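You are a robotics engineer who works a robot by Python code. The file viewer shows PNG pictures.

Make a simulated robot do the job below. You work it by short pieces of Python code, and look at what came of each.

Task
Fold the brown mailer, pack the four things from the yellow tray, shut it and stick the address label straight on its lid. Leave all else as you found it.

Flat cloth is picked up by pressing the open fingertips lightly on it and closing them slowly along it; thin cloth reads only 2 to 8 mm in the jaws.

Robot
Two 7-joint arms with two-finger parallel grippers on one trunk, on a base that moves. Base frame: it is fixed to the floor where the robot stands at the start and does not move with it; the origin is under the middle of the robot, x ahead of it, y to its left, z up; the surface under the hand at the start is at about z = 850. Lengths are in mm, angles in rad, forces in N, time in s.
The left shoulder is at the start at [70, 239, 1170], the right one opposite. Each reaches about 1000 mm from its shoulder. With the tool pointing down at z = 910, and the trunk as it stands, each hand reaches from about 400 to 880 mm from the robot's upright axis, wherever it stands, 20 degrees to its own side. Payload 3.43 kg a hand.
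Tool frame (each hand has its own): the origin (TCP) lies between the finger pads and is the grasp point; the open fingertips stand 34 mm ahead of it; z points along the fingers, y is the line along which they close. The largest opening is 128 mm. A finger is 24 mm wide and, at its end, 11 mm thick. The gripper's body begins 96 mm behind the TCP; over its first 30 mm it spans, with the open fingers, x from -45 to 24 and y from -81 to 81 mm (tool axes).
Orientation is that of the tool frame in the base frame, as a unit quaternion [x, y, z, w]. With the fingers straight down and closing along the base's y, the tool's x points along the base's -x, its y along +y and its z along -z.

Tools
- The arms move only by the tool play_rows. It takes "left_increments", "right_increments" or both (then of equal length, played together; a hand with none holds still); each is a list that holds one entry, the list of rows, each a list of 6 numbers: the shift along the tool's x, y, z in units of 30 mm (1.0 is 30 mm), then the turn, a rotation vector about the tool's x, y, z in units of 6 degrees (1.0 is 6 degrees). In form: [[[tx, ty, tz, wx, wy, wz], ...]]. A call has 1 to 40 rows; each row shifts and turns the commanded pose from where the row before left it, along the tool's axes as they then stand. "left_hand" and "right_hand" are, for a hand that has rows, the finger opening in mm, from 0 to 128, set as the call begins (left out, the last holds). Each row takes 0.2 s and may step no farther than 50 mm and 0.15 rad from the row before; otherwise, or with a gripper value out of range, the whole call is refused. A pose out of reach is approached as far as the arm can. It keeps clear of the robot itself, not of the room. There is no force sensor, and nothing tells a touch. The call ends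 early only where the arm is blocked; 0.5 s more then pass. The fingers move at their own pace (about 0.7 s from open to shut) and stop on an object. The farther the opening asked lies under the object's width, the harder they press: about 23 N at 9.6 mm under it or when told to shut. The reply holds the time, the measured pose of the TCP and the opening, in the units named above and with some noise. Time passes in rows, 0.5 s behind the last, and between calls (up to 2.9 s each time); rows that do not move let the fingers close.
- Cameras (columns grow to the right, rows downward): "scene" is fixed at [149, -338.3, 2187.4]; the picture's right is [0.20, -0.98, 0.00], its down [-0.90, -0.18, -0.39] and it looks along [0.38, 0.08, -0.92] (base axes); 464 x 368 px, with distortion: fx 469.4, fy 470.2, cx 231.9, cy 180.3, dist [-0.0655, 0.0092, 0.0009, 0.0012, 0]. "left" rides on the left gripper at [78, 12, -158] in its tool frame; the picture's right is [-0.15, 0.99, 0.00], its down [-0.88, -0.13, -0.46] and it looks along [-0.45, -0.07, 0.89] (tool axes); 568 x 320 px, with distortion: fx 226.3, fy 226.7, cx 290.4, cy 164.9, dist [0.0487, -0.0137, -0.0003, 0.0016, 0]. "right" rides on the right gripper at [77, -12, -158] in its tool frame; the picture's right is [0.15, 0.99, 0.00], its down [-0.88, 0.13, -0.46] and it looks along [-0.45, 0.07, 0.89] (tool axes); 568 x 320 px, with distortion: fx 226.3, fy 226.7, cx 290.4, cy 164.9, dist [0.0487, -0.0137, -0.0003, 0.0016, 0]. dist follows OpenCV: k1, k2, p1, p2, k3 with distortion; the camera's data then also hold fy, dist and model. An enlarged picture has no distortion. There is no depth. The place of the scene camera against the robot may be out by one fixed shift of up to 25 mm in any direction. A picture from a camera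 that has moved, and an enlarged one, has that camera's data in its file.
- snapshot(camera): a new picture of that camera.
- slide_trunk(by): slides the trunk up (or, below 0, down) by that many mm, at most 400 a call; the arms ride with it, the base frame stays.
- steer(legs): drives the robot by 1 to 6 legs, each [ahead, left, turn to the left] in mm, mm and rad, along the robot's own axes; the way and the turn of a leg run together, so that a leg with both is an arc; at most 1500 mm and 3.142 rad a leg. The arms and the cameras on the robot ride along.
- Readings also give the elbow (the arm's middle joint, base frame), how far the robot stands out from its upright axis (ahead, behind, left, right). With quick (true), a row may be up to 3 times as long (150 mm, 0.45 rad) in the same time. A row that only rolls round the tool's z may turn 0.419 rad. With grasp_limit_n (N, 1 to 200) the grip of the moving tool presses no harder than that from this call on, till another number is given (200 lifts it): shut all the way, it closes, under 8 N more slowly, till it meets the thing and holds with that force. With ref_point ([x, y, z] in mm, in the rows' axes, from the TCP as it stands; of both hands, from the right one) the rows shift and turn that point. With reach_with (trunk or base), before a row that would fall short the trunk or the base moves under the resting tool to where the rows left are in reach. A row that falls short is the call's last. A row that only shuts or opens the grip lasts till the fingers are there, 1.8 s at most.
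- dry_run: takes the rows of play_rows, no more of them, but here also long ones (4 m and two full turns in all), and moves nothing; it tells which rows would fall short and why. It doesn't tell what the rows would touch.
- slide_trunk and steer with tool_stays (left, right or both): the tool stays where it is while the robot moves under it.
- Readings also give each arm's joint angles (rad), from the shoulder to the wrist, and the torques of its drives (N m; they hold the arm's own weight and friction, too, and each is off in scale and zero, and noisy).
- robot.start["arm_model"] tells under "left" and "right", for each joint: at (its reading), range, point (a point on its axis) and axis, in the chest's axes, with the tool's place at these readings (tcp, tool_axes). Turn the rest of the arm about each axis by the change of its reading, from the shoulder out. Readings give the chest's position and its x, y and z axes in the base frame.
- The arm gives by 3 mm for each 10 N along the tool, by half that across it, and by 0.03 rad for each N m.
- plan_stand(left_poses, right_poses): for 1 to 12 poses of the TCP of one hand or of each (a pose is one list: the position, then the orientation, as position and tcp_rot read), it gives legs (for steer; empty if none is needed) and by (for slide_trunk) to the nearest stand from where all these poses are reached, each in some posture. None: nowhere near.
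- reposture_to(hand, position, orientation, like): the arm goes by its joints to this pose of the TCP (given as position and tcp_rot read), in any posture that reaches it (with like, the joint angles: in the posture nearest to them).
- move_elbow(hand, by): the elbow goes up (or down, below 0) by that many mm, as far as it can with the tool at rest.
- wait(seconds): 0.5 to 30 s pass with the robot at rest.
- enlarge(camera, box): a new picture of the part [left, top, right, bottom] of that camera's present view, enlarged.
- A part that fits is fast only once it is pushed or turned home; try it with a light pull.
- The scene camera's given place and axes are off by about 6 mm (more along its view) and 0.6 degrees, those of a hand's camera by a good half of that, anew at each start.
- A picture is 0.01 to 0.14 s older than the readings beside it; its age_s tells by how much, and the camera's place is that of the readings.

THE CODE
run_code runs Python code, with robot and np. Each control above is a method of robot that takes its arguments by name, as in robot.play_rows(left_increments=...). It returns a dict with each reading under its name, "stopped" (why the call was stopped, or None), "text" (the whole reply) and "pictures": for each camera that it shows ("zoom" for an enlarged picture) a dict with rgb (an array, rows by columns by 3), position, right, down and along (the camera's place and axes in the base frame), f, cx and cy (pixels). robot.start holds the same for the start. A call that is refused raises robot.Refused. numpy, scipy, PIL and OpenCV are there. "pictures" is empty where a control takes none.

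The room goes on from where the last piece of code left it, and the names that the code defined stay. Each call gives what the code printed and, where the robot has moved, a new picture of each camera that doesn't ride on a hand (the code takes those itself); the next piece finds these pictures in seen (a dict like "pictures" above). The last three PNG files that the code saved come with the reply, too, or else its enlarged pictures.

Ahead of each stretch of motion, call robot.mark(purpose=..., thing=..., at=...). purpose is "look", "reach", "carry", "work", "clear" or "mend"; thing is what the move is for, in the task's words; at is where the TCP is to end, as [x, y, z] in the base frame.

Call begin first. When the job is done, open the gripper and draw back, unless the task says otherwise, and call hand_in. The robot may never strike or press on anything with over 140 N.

Request:
begin()

```text
The code runs in /workdir/runs/start0.
time_s: 0.0
left_position: [577.4, 65.2, 1141.6]
left_tcp_rot: [-0.001, 1.0, 0.0, 0.0]
left_width: 127.8
left_joint angles: [1.824, 0.384, -1.358, 1.653, -1.306, 1.85, -1.81]
left_joint torques: [28.55, -1.08, 8.96, -3.45, -0.12, -0.01, 0.22]
left_elbow: [463.5, 368.3, 1278.6]
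right_position: [530.4, -490.4, 1123.1]
right_tcp_rot: [0.001, 1.0, 0.001, 0.0]
right_width: 128.0
right_joint angles: [1.641, -0.19, 1.126, 1.719, 1.428, 2.011, 1.566]
right_joint torques: [25.12, -0.87, -12.71, -0.28, -0.35, 0.33, -0.01]
right_elbow: [495.5, -187.1, 1211.8]
trunk travel left (down, up): [-650.0, 290.0]
robot x, y, heading: [-2.7, 2.9, -0.001]
stands out: [624.0, 299.0, 444.0, 571.0]
chest position: [5.0, -0.4, 1170.1]
chest axes: [[1.0, 0.0, -0.0047], [0.0, 1.0, 0.0003], [0.0047, -0.0003, 1.0]]
at 0 s; pictures: scene
```

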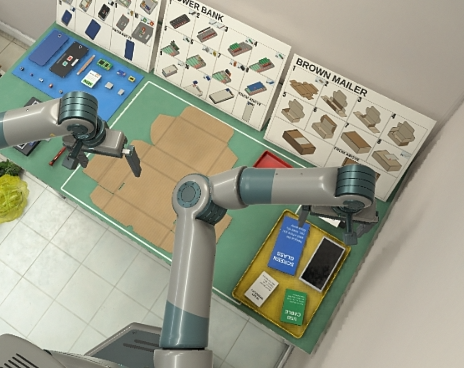

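```python
import numpy as np, cv2
from PIL import Image
print(robot.start.keys())
print(robot.start['text'])
print(robot.start['arm_model'])
def save(p,name,scale=1):
    im=Image.fromarray(p['rgb'])
    if scale!=1: im=im.resize((int(im.width*scale),int(im.height*scale)),Image.LANCZOS)
    im.save(name)
r=robot.enlarge(camera='scene',box=[265,45,445,215])
p=r['pictures']['zoom']; print(p['rgb'].shape,{k:v for k,v in p.items() if k!='rgb'})
save(p,'a.png')
r=robot.snapshot(camera='left'); save(r['pictures']['left'],'l.png',2)
r=robot.snapshot(camera='right'); save(r['pictures']['right'],'r.png',2)
```

```text
dict_keys(['stopped', 'text', 'time_s', 'left_position', 'left_tcp_rot', 'left_width', 'left_joint angles', 'left_joint torques', 'left_elbow', 'right_position', 'right_tcp_rot', 'right_width', 'right_joint angles', 'right_joint torques', 'right_elbow', 'trunk travel left (down, up)', 'robot x, y, heading', 'stands out', 'chest position', 'chest axes', 'pictures', 'arm_model'])
time_s: 0.0
left_position: [577.4, 65.2, 1141.6]
left_tcp_rot: [-0.001, 1.0, 0.0, 0.0]
left_width: 127.8
left_joint angles: [1.824, 0.384, -1.358, 1.653, -1.306, 1.85, -1.81]
left_joint torques: [28.55, -1.08, 8.96, -3.45, -0.12, -0.01, 0.22]
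left_elbow: [463.5, 368.3, 1278.6]
right_position: [530.4, -490.4, 1123.1]
right_tcp_rot: [0.001, 1.0, 0.001, 0.0]
right_width: 128.0
right_joint angles: [1.641, -0.19, 1.126, 1.719, 1.428, 2.011, 1.566]
right_joint torques: [25.12, -0.87, -12.71, -0.28, -0.35, 0.33, -0.01]
right_elbow: [495.5, -187.1, 1211.8]
trunk travel left (down, up): [-650.0, 290.0]
robot x, y, heading: [-2.7, 2.9, -0.001]
stands out: [624.0, 299.0, 444.0, 571.0]
chest position: [5.0, -0.4, 1170.1]
chest axes: [[1.0, 0.0, -0.0047], [0.0, 1.0, 0.0003], [0.0047, -0.0003, 1.0]]
{'left': {'at': [1.82387, 0.38397, -1.35734, 1.65265, -1.30533, 1.85022, -1.80938], 'range': [[-1.15192, 2.96706], [-0.40143, 2.56563], [-2.56563, 2.56563], [0.03491, 2.51327], [-2.86234, 2.86234], [-2.00713, 2.00713], [-3.00197, 3.00197]], 'point': [[64.5, 163.6, 0.6], [64.5, 239.7, 0.6], [179.8, 287.9, 31.0], [458.4, 370.7, 111.5], [512.7, 279.9, 150.0], [564.4, 66.1, 213.6], [564.8, 66.1, 158.6]], 'axis': [[0.0, -1.0, 0.0003], [-0.2548, 0.0003, 0.967], [-0.8966, -0.3746, -0.2362], [0.3258, -0.1967, -0.9248], [-0.2257, 0.9337, -0.2781], [0.9714, 0.2372, 0.0081], [-0.0084, 0.0003, 1.0]], 'slides': [False, False, False, False, False, False, False], 'tcp': [566.4, 66.1, -22.4], 'tool_axes': [[-1.0, -0.0009, -0.0084], [-0.0009, 1.0, -0.0003], [0.0084, -0.0003, -1.0]]}, 'right': {'at': [1.64026, -0.19024, 1.12609, 1.71915, 1.42803, 2.01097, 1.56626], 'range': [[-1.15192, 2.96706], [-0.40143, 2.56563], [-2.56563, 2.56563], [0.03491, 2.51327], [-2.86234, 2.86234], [-2.00713, 2.00713], [-3.00197, 3.00197]], 'point': [[64.5, -163.0, 0.7], [64.5, -239.1, 0.7], [190.4, -214.8, 10.1], [488.6, -187.0, 46.3], [520.0, -282.6, 96.6], [518.2, -489.7, 194.2], [518.7, -489.7, 139.2]], 'axis': [[0.0, -1.0, 0.0003], [0.074, -0.0003, -0.9973], [0.9793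, 0.1892, 0.0726], [0.1479, -0.4226, -0.8942], [-0.0078, -0.9046, 0.4262], [1.0, -0.0046, 0.0085], [0.0085, -0.0001, -1.0]], 'slides': [False, False, False, False, False, False, False], 'tcp': [520.2, -489.7, -41.8], 'tool_axes': [[-1.0, 0.0, -0.0085], [0.0, 1.0, -0.0001], [0.0085, -0.0001, -1.0]]}}
(374, 464, 3) {'position': array([ 149. , -338.3, 2187.4]), 'right': array([ 0.1979, -0.9802,  0.    ]), 'down': array([-0.9038, -0.1825, -0.3871]), 'along': array([ 0.3795,  0.0766, -0.922 ]), 'f': 1016.0, 'cx': -38.6, 'cy': 297.9, 'age_s': 0.055}
at 0 s; pictures: a.png, l.png, r.png
```

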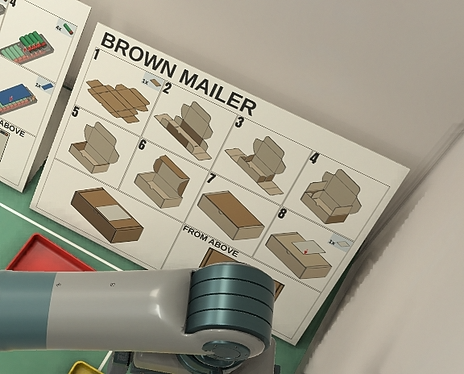

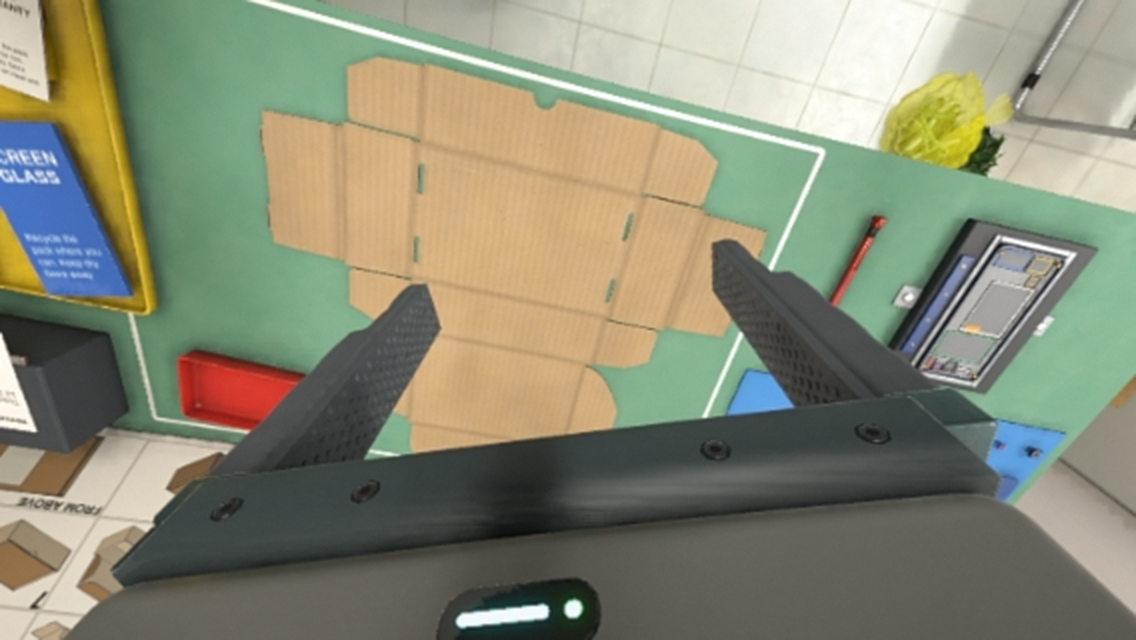

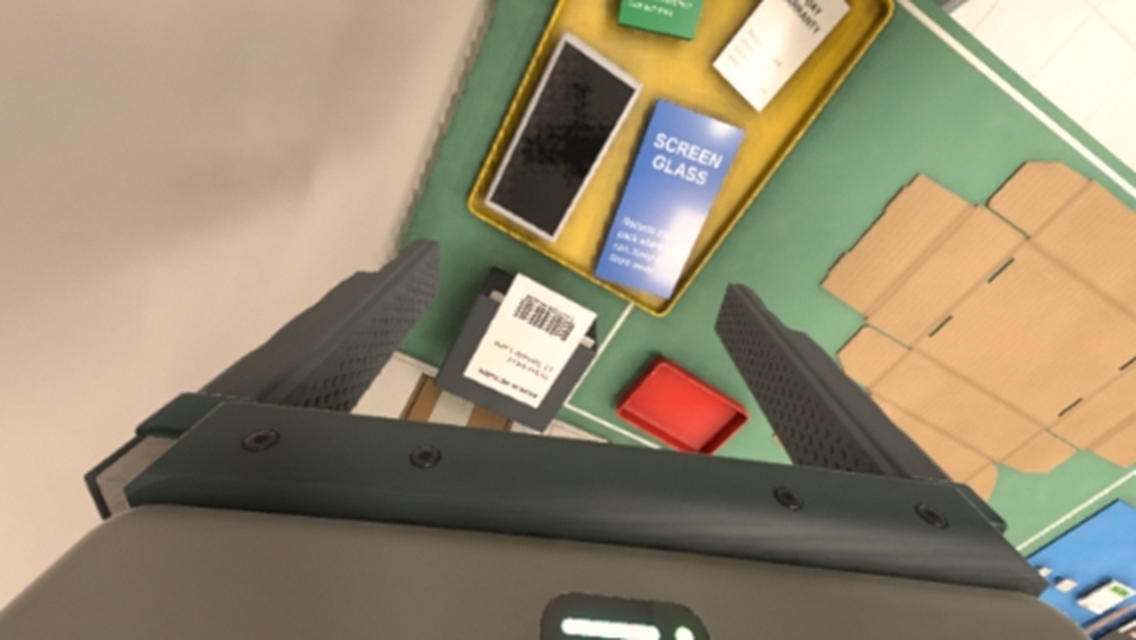

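```python
def zoom(cam,box,name=None,scale=1):
    r=robot.enlarge(camera=cam,box=box); p=r['pictures']['zoom']
    if name: save(p,name,scale)
    return p
ims=[]
for b in [[280,65,345,117],[335,80,400,132],[360,95,425,147],[275,100,340,152],[315,115,380,167],[350,125,415,177]]:
    ims.append(zoom('scene',b)['rgb'])
print([i.shape for i in ims])
for k in range(3):
    Image.fromarray(np.hstack(ims[2*k:2*k+2])).resize((1600,int(1600/928*ims[0].shape[0])),Image.LANCZOS).save(f'p{k}.png')
```

```text
[(374, 464, 3), (374, 464, 3), (374, 464, 3), (374, 464, 3), (374, 464, 3), (374, 464, 3)]
at 0 s; pictures: p0.png, p1.png, p2.png
```

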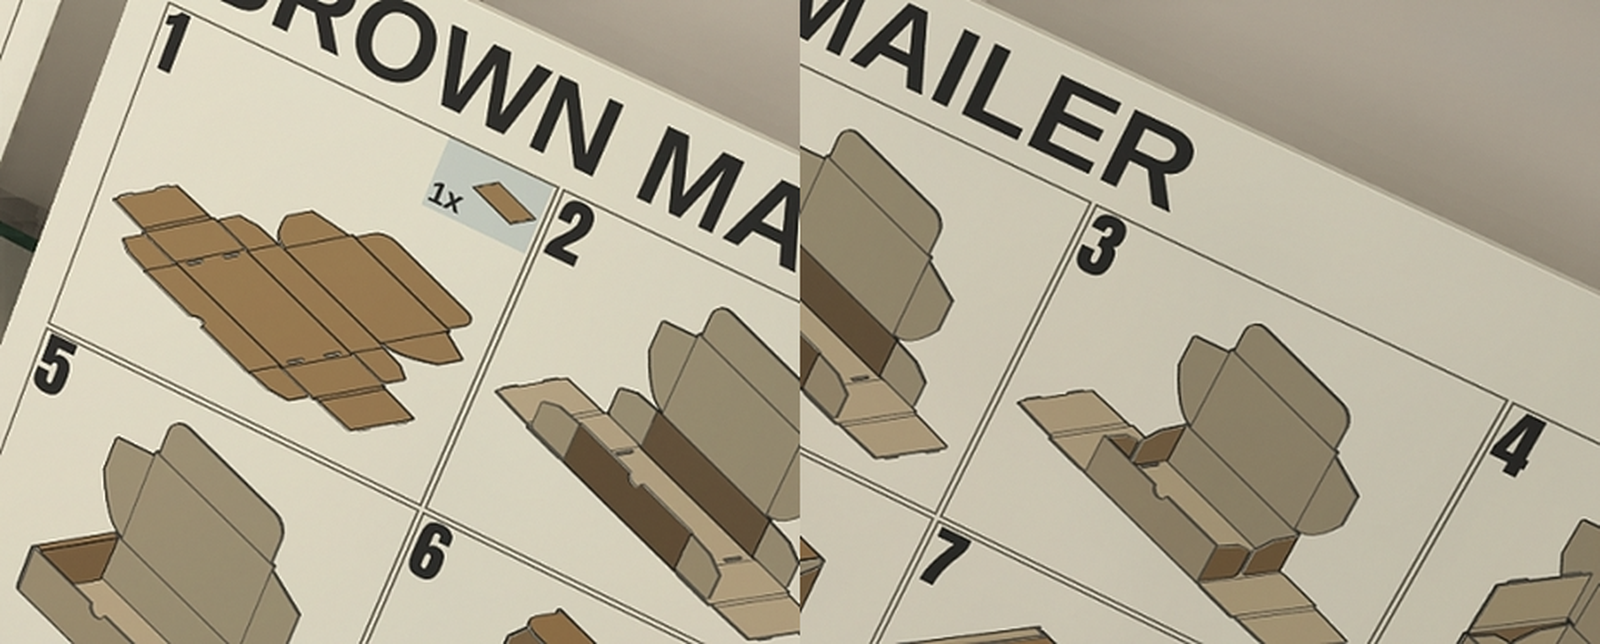

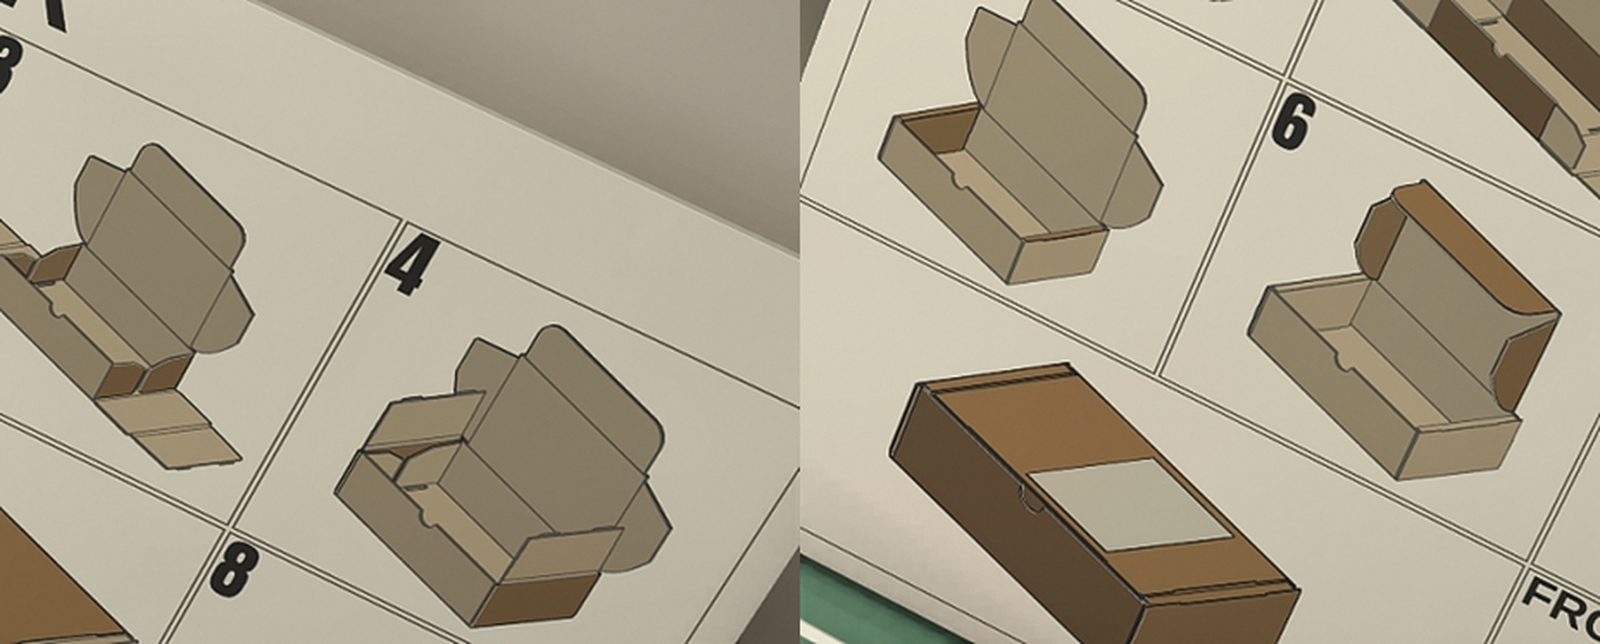

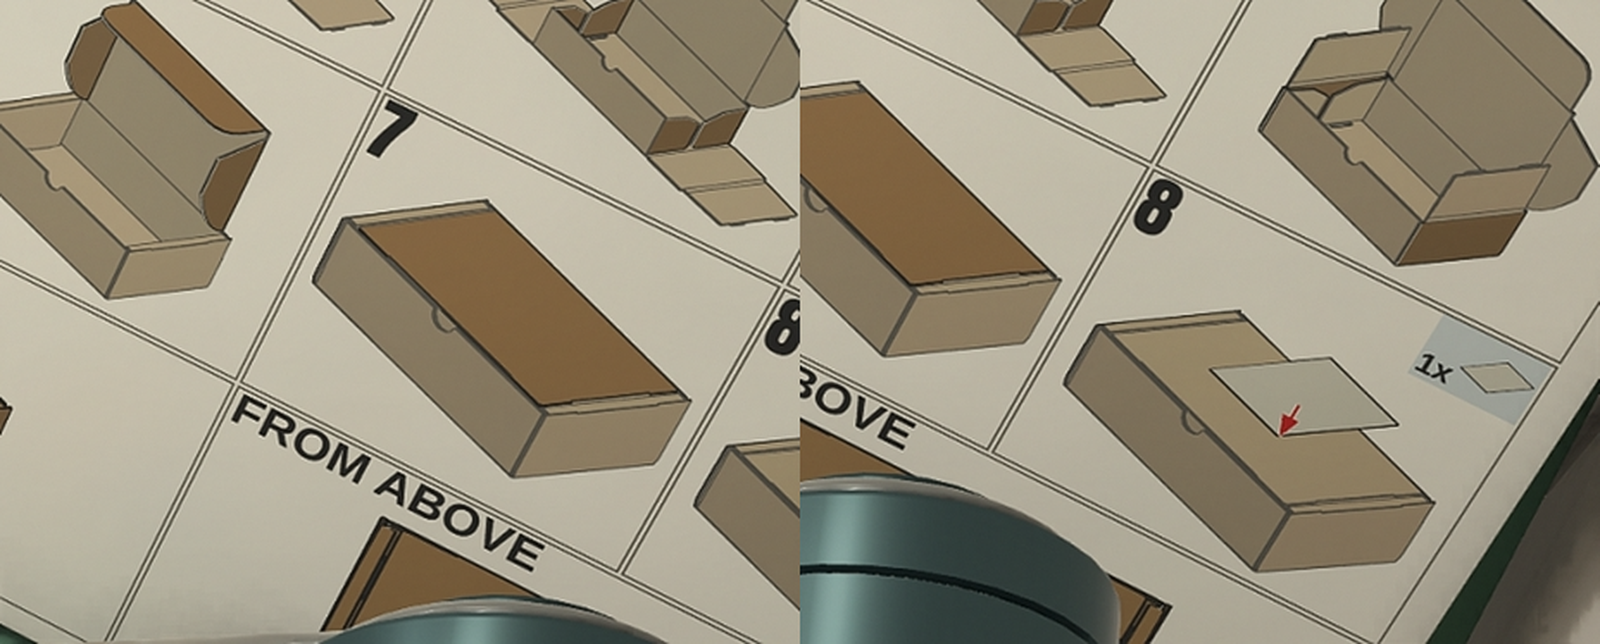

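```python
DIST={'scene':(469.4,470.2,231.9,180.3,[-0.0655,0.0092,0.0009,0.0012,0]),
      'left':(226.3,226.7,290.4,164.9,[0.0487,-0.0137,-0.0003,0.0016,0]),
      'right':(226.3,226.7,290.4,164.9,[0.0487,-0.0137,-0.0003,0.0016,0])}
r=robot.snapshot(camera='left'); pl=r['pictures']['left']
print({k:v for k,v in pl.items() if k!='rgb'})
r=robot.snapshot(camera='right'); pr=r['pictures']['right']
print({k:v for k,v in pr.items() if k!='rgb'})
r=robot.snapshot(camera='scene'); ps=r['pictures']['scene']
print({k:v for k,v in ps.items() if k!='rgb'})
def camR(p):
    R=np.array([p['right'],p['down'],p['along']],float)
    U,S,Vt=np.linalg.svd(R); return U@Vt
def proj(p,X):
    X=np.atleast_2d(np.array(X,float)); c=(X-np.array(p['position']))@camR(p).T
    x=c[:,0]/c[:,2]; y=c[:,1]/c[:,2]
    d=p.get('dist')
    if d is not None:
        k1,k2,p1,p2,k3=d; r2=x*x+y*y; f=1+k1*r2+k2*r2*r2+k3*r2**3
        x,y=x*f+2*p1*x*y+p2*(r2+2*x*x), y*f+p1*(r2+2*y*y)+2*p2*x*y
    return np.stack([p['f']*x+p['cx'],p.get('fy',p['f'])*y+p['cy']],1)
def ray(p,uv):
    uv=np.atleast_2d(np.array(uv,float))
    K=np.array([[p['f'],0,p['cx']],[0,p.get('fy',p['f']),p['cy']],[0,0,1.]])
    d=p.get('dist')
    n=cv2.undistortPoints(uv.reshape(-1,1,2),K,None if d is None else np.array(d,float)).reshape(-1,2)
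    v=np.c_[n,np.ones(len(n))]@camR(p)
    return v/np.linalg.norm(v,axis=1,keepdims=True)
def hit(p,uv,z):
    v=ray(p,uv); o=np.array(p['position'],float)
    return o+v*((z-o[2])/v[:,2])[:,None]
def top(p,z,xr,yr,s=2):
    xs=np.arange(xr[1],xr[0],-1/s); ys=np.arange(yr[1],yr[0],-1/s)
    Y,X=np.meshgrid(ys,xs); P=np.stack([X.ravel(),Y.ravel(),np.full(X.size,z)],1)
    uv=proj(p,P).astype(np.float32)
    return cv2.remap(p['rgb'],uv[:,0].reshape(X.shape),uv[:,1].reshape(X.shape),cv2.INTER_CUBIC)
Image.fromarray(top(ps,850,(200,1000),(-800,500),1)).save('a.png')
Image.fromarray(top(pl,850,(200,1000),(-800,500),1)).save('b.png')
Image.fromarray(top(pr,850,(200,1000),(-800,500),1)).save('c.png')
```

```text
{'position': array([ 500.4,   77.3, 1299.1]), 'right': array([0.1447, 0.9895, 0.001 ]), 'down': array([ 0.8809, -0.1293,  0.4554]), 'along': array([ 0.4508, -0.065 , -0.8902]), 'f': 226.3, 'cx': 290.4, 'cy': 164.9, 'fy': 226.7, 'dist': array([ 0.0487, -0.0137, -0.0003,  0.0016,  0.    ]), 'model': 'radial', 'age_s': 0.034}
{'position': array([ 453. , -501.2, 1280.1]), 'right': array([-0.1463,  0.9892,  0.0018]), 'down': array([0.8812, 0.1295, 0.4546]), 'along': array([ 0.4496,  0.0681, -0.8907]), 'f': 226.3, 'cx': 290.4, 'cy': 164.9, 'fy': 226.7, 'dist': array([ 0.0487, -0.0137, -0.0003,  0.0016,  0.    ]), 'model': 'radial', 'age_s': 0.026}
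{'position': array([ 149. , -338.3, 2187.4]), 'right': array([ 0.1979, -0.9802,  0.    ]), 'down': array([-0.9038, -0.1825, -0.3871]), 'along': array([ 0.3795,  0.0766, -0.922 ]), 'f': 469.4, 'cx': 231.9, 'cy': 180.3, 'fy': 470.2, 'dist': array([-0.0655,  0.0092,  0.0009,  0.0012,  0.    ]), 'model': 'radial', 'age_s': 0.055}
at 0 s; pictures: a.png, b.png, c.png
```

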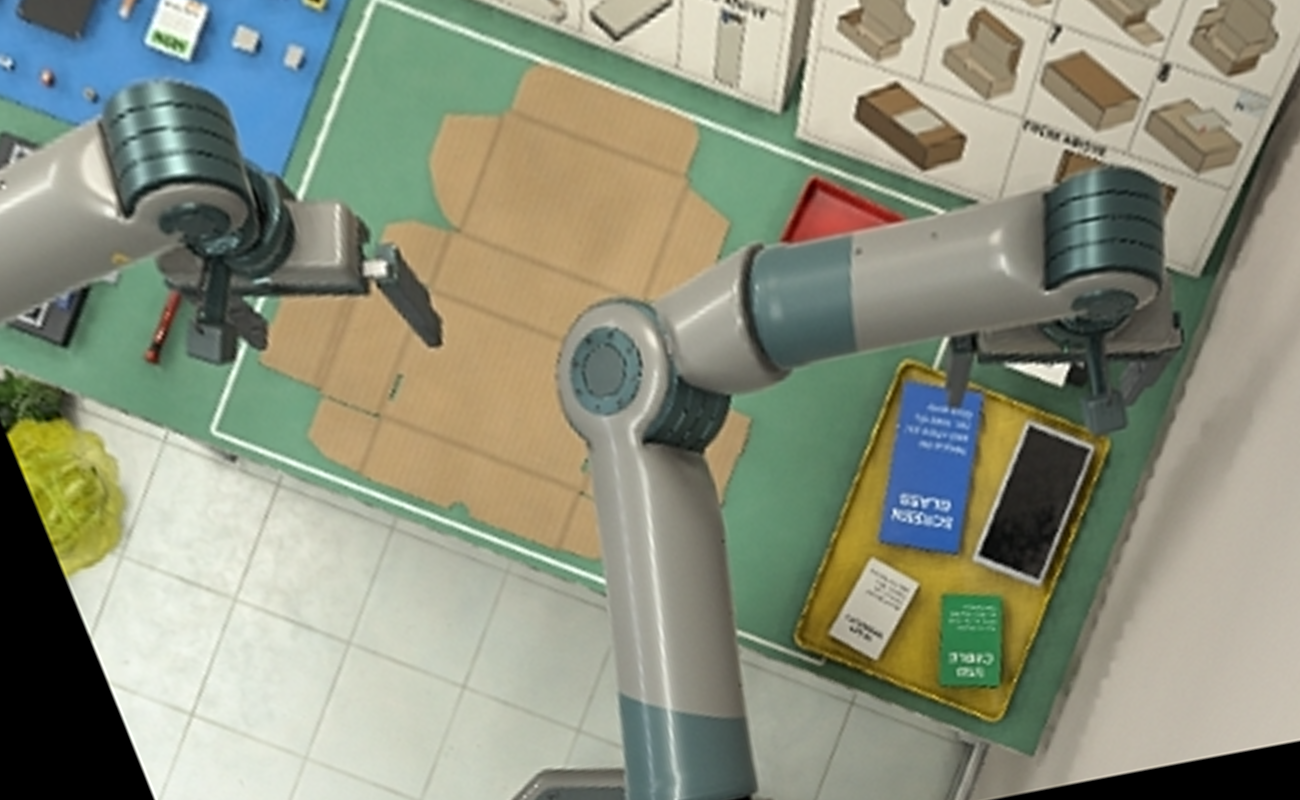

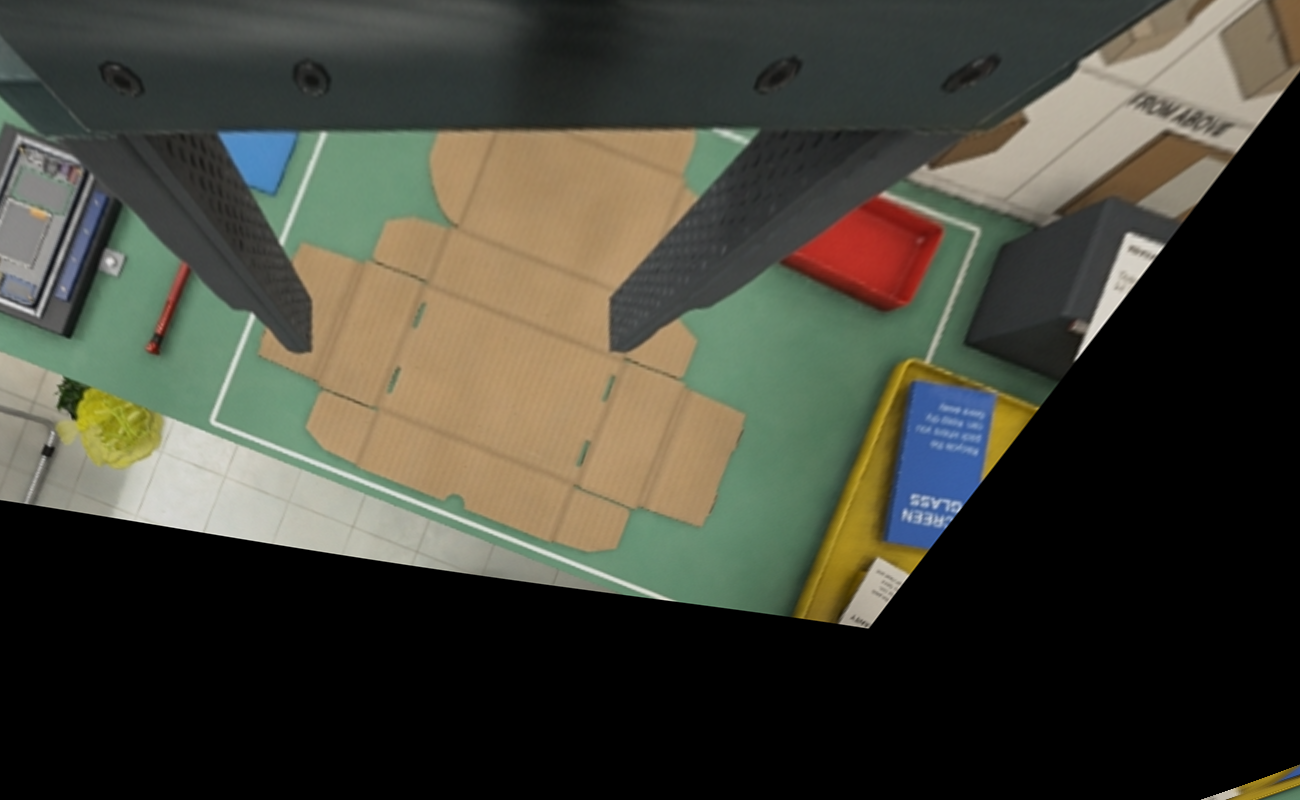

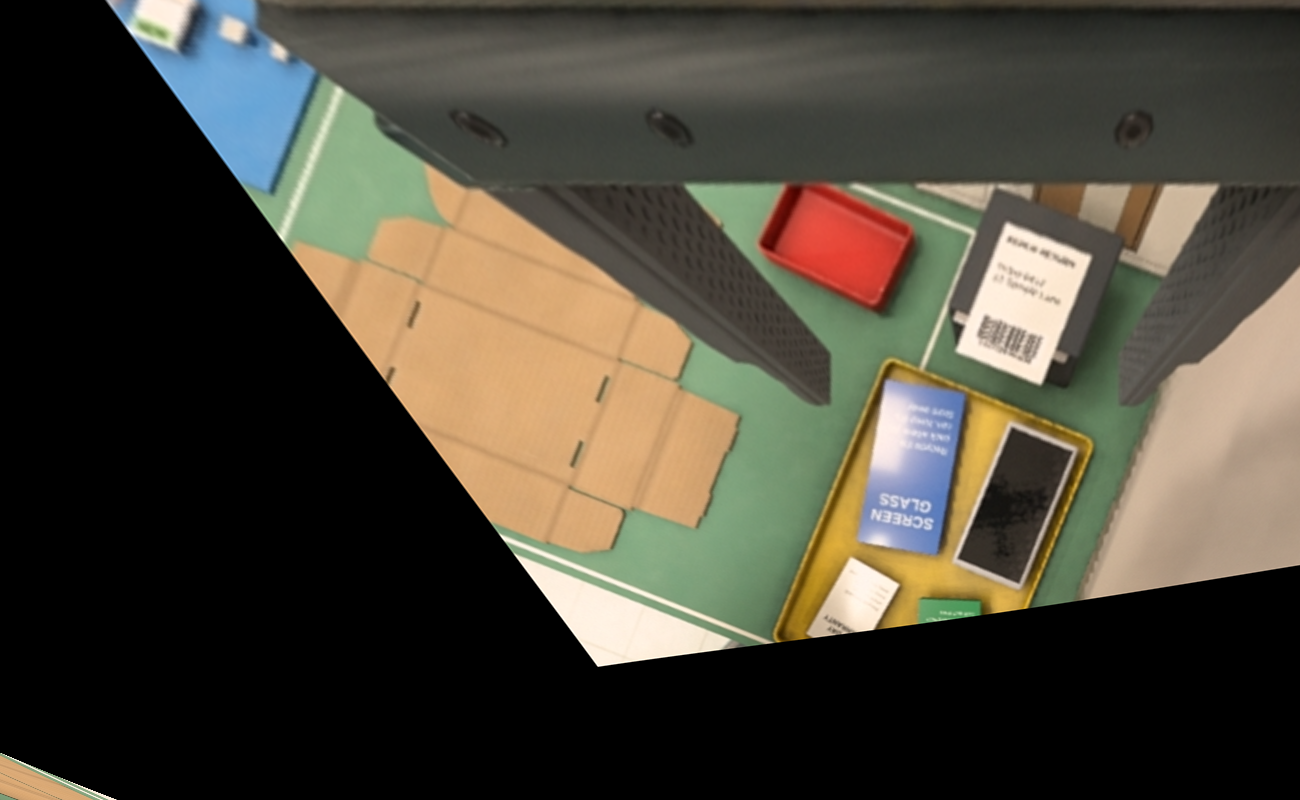

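```python
def Rz(a): 
    c,s=np.cos(a),np.sin(a); return np.array([[c,-s,0],[s,c,0],[0,0,1.]])
def mosaic(cam,boxes):
    return [zoom(cam,b) for b in boxes]
def topf(ps_,O,yaw,z,ur,vr,s=2):
    # u ahead (up in the picture), v left
    us=np.arange(ur[1],ur[0],-1/s); vs=np.arange(vr[1],vr[0],-1/s)
    V,U=np.meshgrid(vs,us); P=np.stack([U.ravel(),V.ravel(),np.zeros(U.size)],1)@Rz(yaw).T+np.array([O[0],O[1],z])
    out=np.zeros(U.shape+(3,),np.uint8); best=np.full(U.shape,-1e9)
    for p in ps_:
        uv=proj(p,P).astype(np.float32); h,w=p['rgb'].shape[:2]
        a=uv[:,0].reshape(U.shape); b=uv[:,1].reshape(U.shape)
        m=np.minimum(np.minimum(a,w-1-a),np.minimum(b,h-1-b))
        im=cv2.remap(p['rgb'],a,b,cv2.INTER_CUBIC)
        k=(m>0)&(m>best); out[k]=im[k]; best[k]=m[k]
    return out
def grid(im,ur,vr,s,step=50):
    im=im.copy()
    for u in np.arange(np.ceil(ur[0]/step)*step,ur[1],step):
        y=int(round((ur[1]-u)*s)); 
        cv2.line(im,(0,y),(12,y),(255,0,255),1); cv2.putText(im,str(int(u)),(14,y+4),0,0.4,(255,0,255),1)
        for v in np.arange(np.ceil(vr[0]/step)*step,vr[1],step):
            x=int(round((vr[1]-v)*s)); cv2.drawMarker(im,(x,y),(255,0,255),cv2.MARKER_CROSS,5,1)
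    for v in np.arange(np.ceil(vr[0]/step)*step,vr[1],step):
        x=int(round((vr[1]-v)*s)); cv2.putText(im,str(int(v)),(x-12,12),0,0.4,(255,0,255),1)
    return im
ML=mosaic('left',[[x,y,x+150,y+85] for x in (110,200,290) for y in (15,80,145)])
print(ML[0]['rgb'].shape, ML[0]['f'])
O=np.array([615,0.]); yaw=np.radians(-20.5)
ur=(-170,330); vr=(-290,290)
Image.fromarray(grid(topf(ML,O,yaw,851,ur,vr,2.5),ur,vr,2.5)).save('a.png')
MS=mosaic('scene',[[x,y,x+90,y+72] for x in (60,120,180) for y in (85,140,195)])
Image.fromarray(grid(topf(MS,O,yaw,851,ur,vr,2.5),ur,vr,2.5)).save('b.png')
```

```text
(319, 568, 3) 862.9
at 0 s; pictures: a.png, b.png
```

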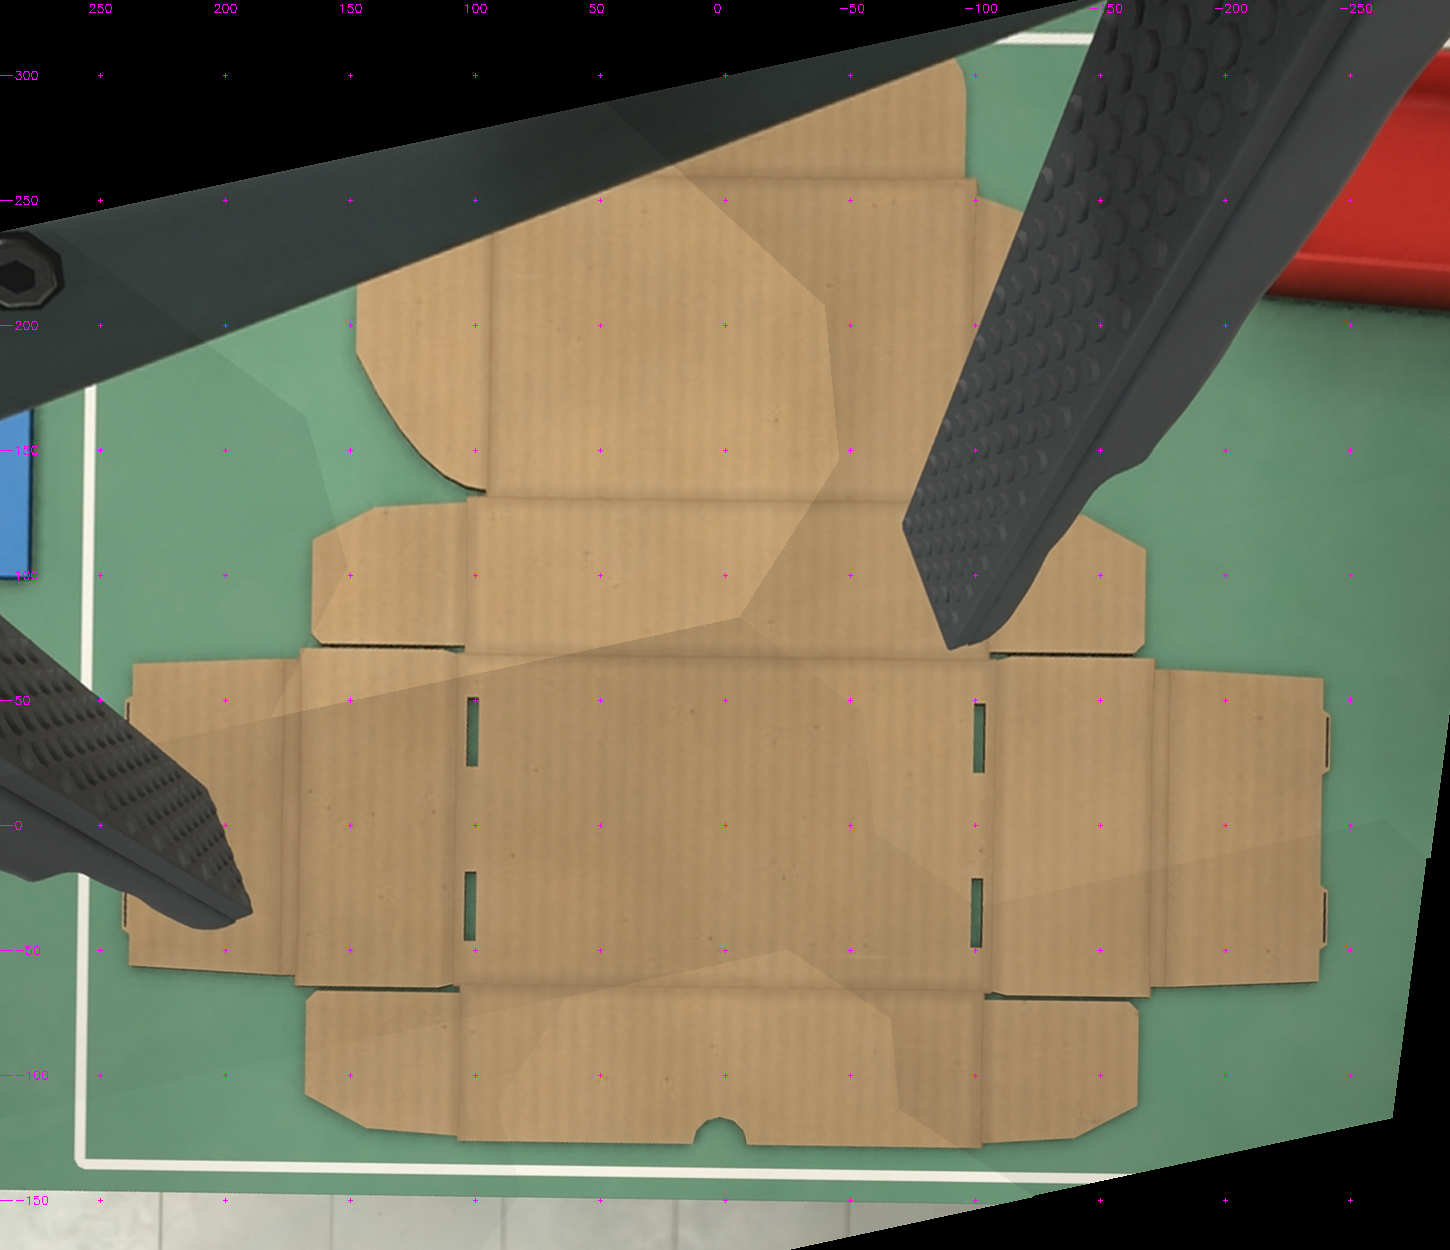

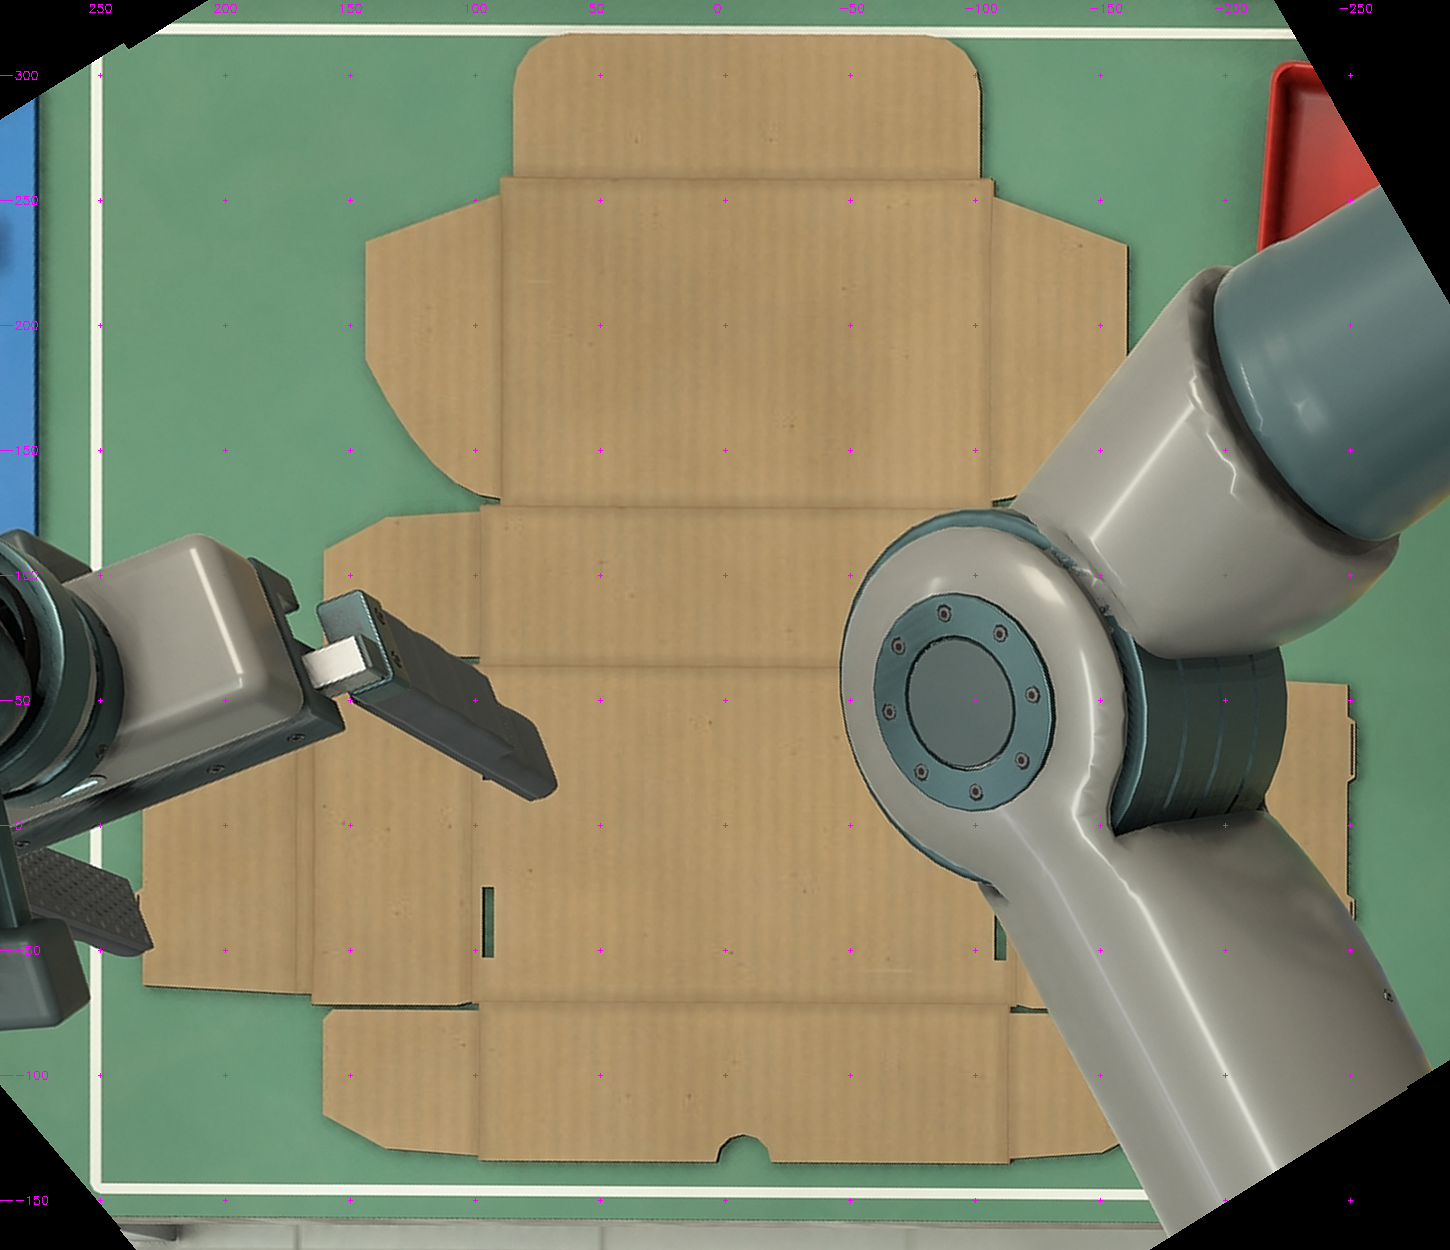

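```python
MR=mosaic('right',[[x,y,x+110,y+62] for x in (370,458) for y in (65,110,155,200)])
Image.fromarray(grid(topf(MR,O,yaw,851,ur,vr,2.5),ur,vr,2.5)).save('a.png')
zoom('right',[400,70,500,126],'b.png',2)
zoom('right',[190,120,330,225],'c.png',2)
```

```text
at 0 s; pictures: a.png, b.png, c.png
```

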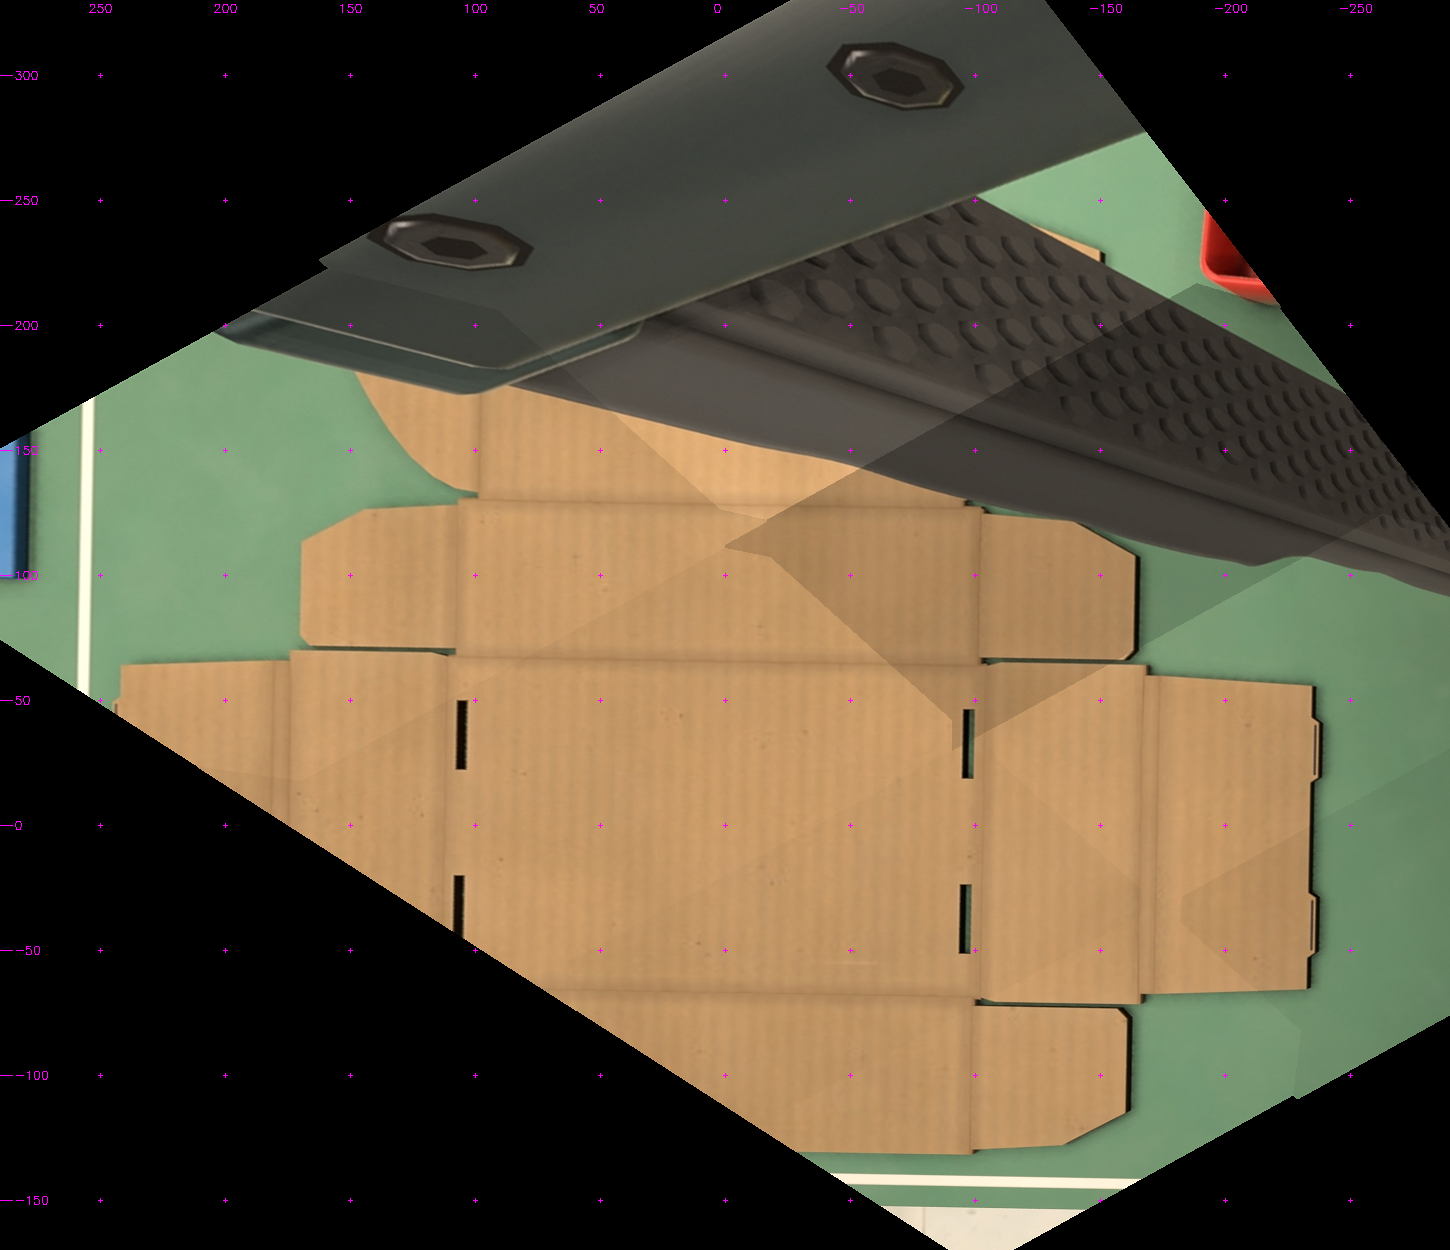

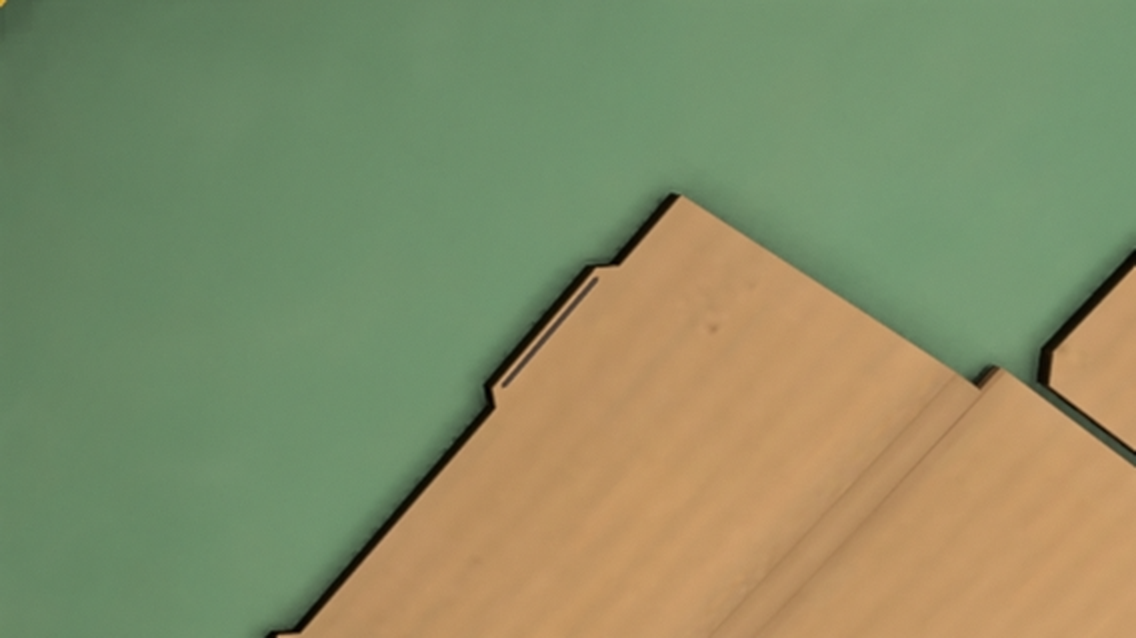

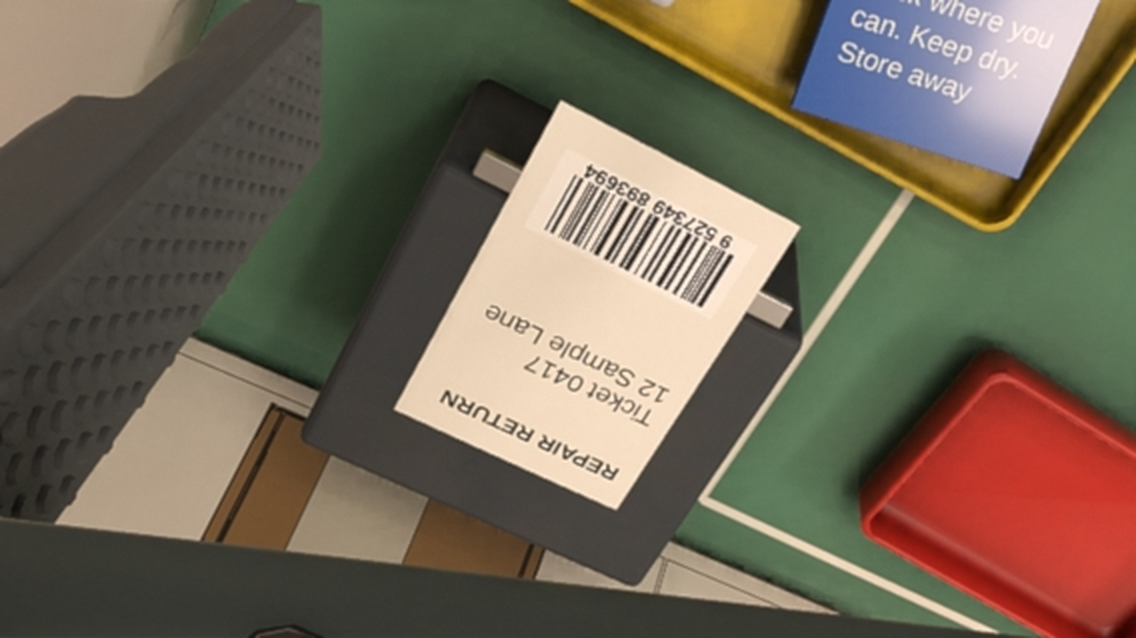

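```python
a=zoom('left',[170,130,250,200])['rgb']; b=zoom('left',[340,105,420,175])['rgb']
c=zoom('scene',[115,135,155,185])['rgb']; d=zoom('scene',[50,80,150,185])['rgb']
Image.fromarray(np.hstack([a,b])).resize((1704,int(a.shape[0]*1.5)),Image.LANCZOS).save('a.png')
Image.fromarray(np.hstack([c,d])).resize((1856,int(c.shape[0]*2)),Image.LANCZOS).save('b.png')
zoom('scene',[225,200,365,345],'c.png',2.5);
```

```text
at 0 s; pictures: a.png, b.png, c.png
```

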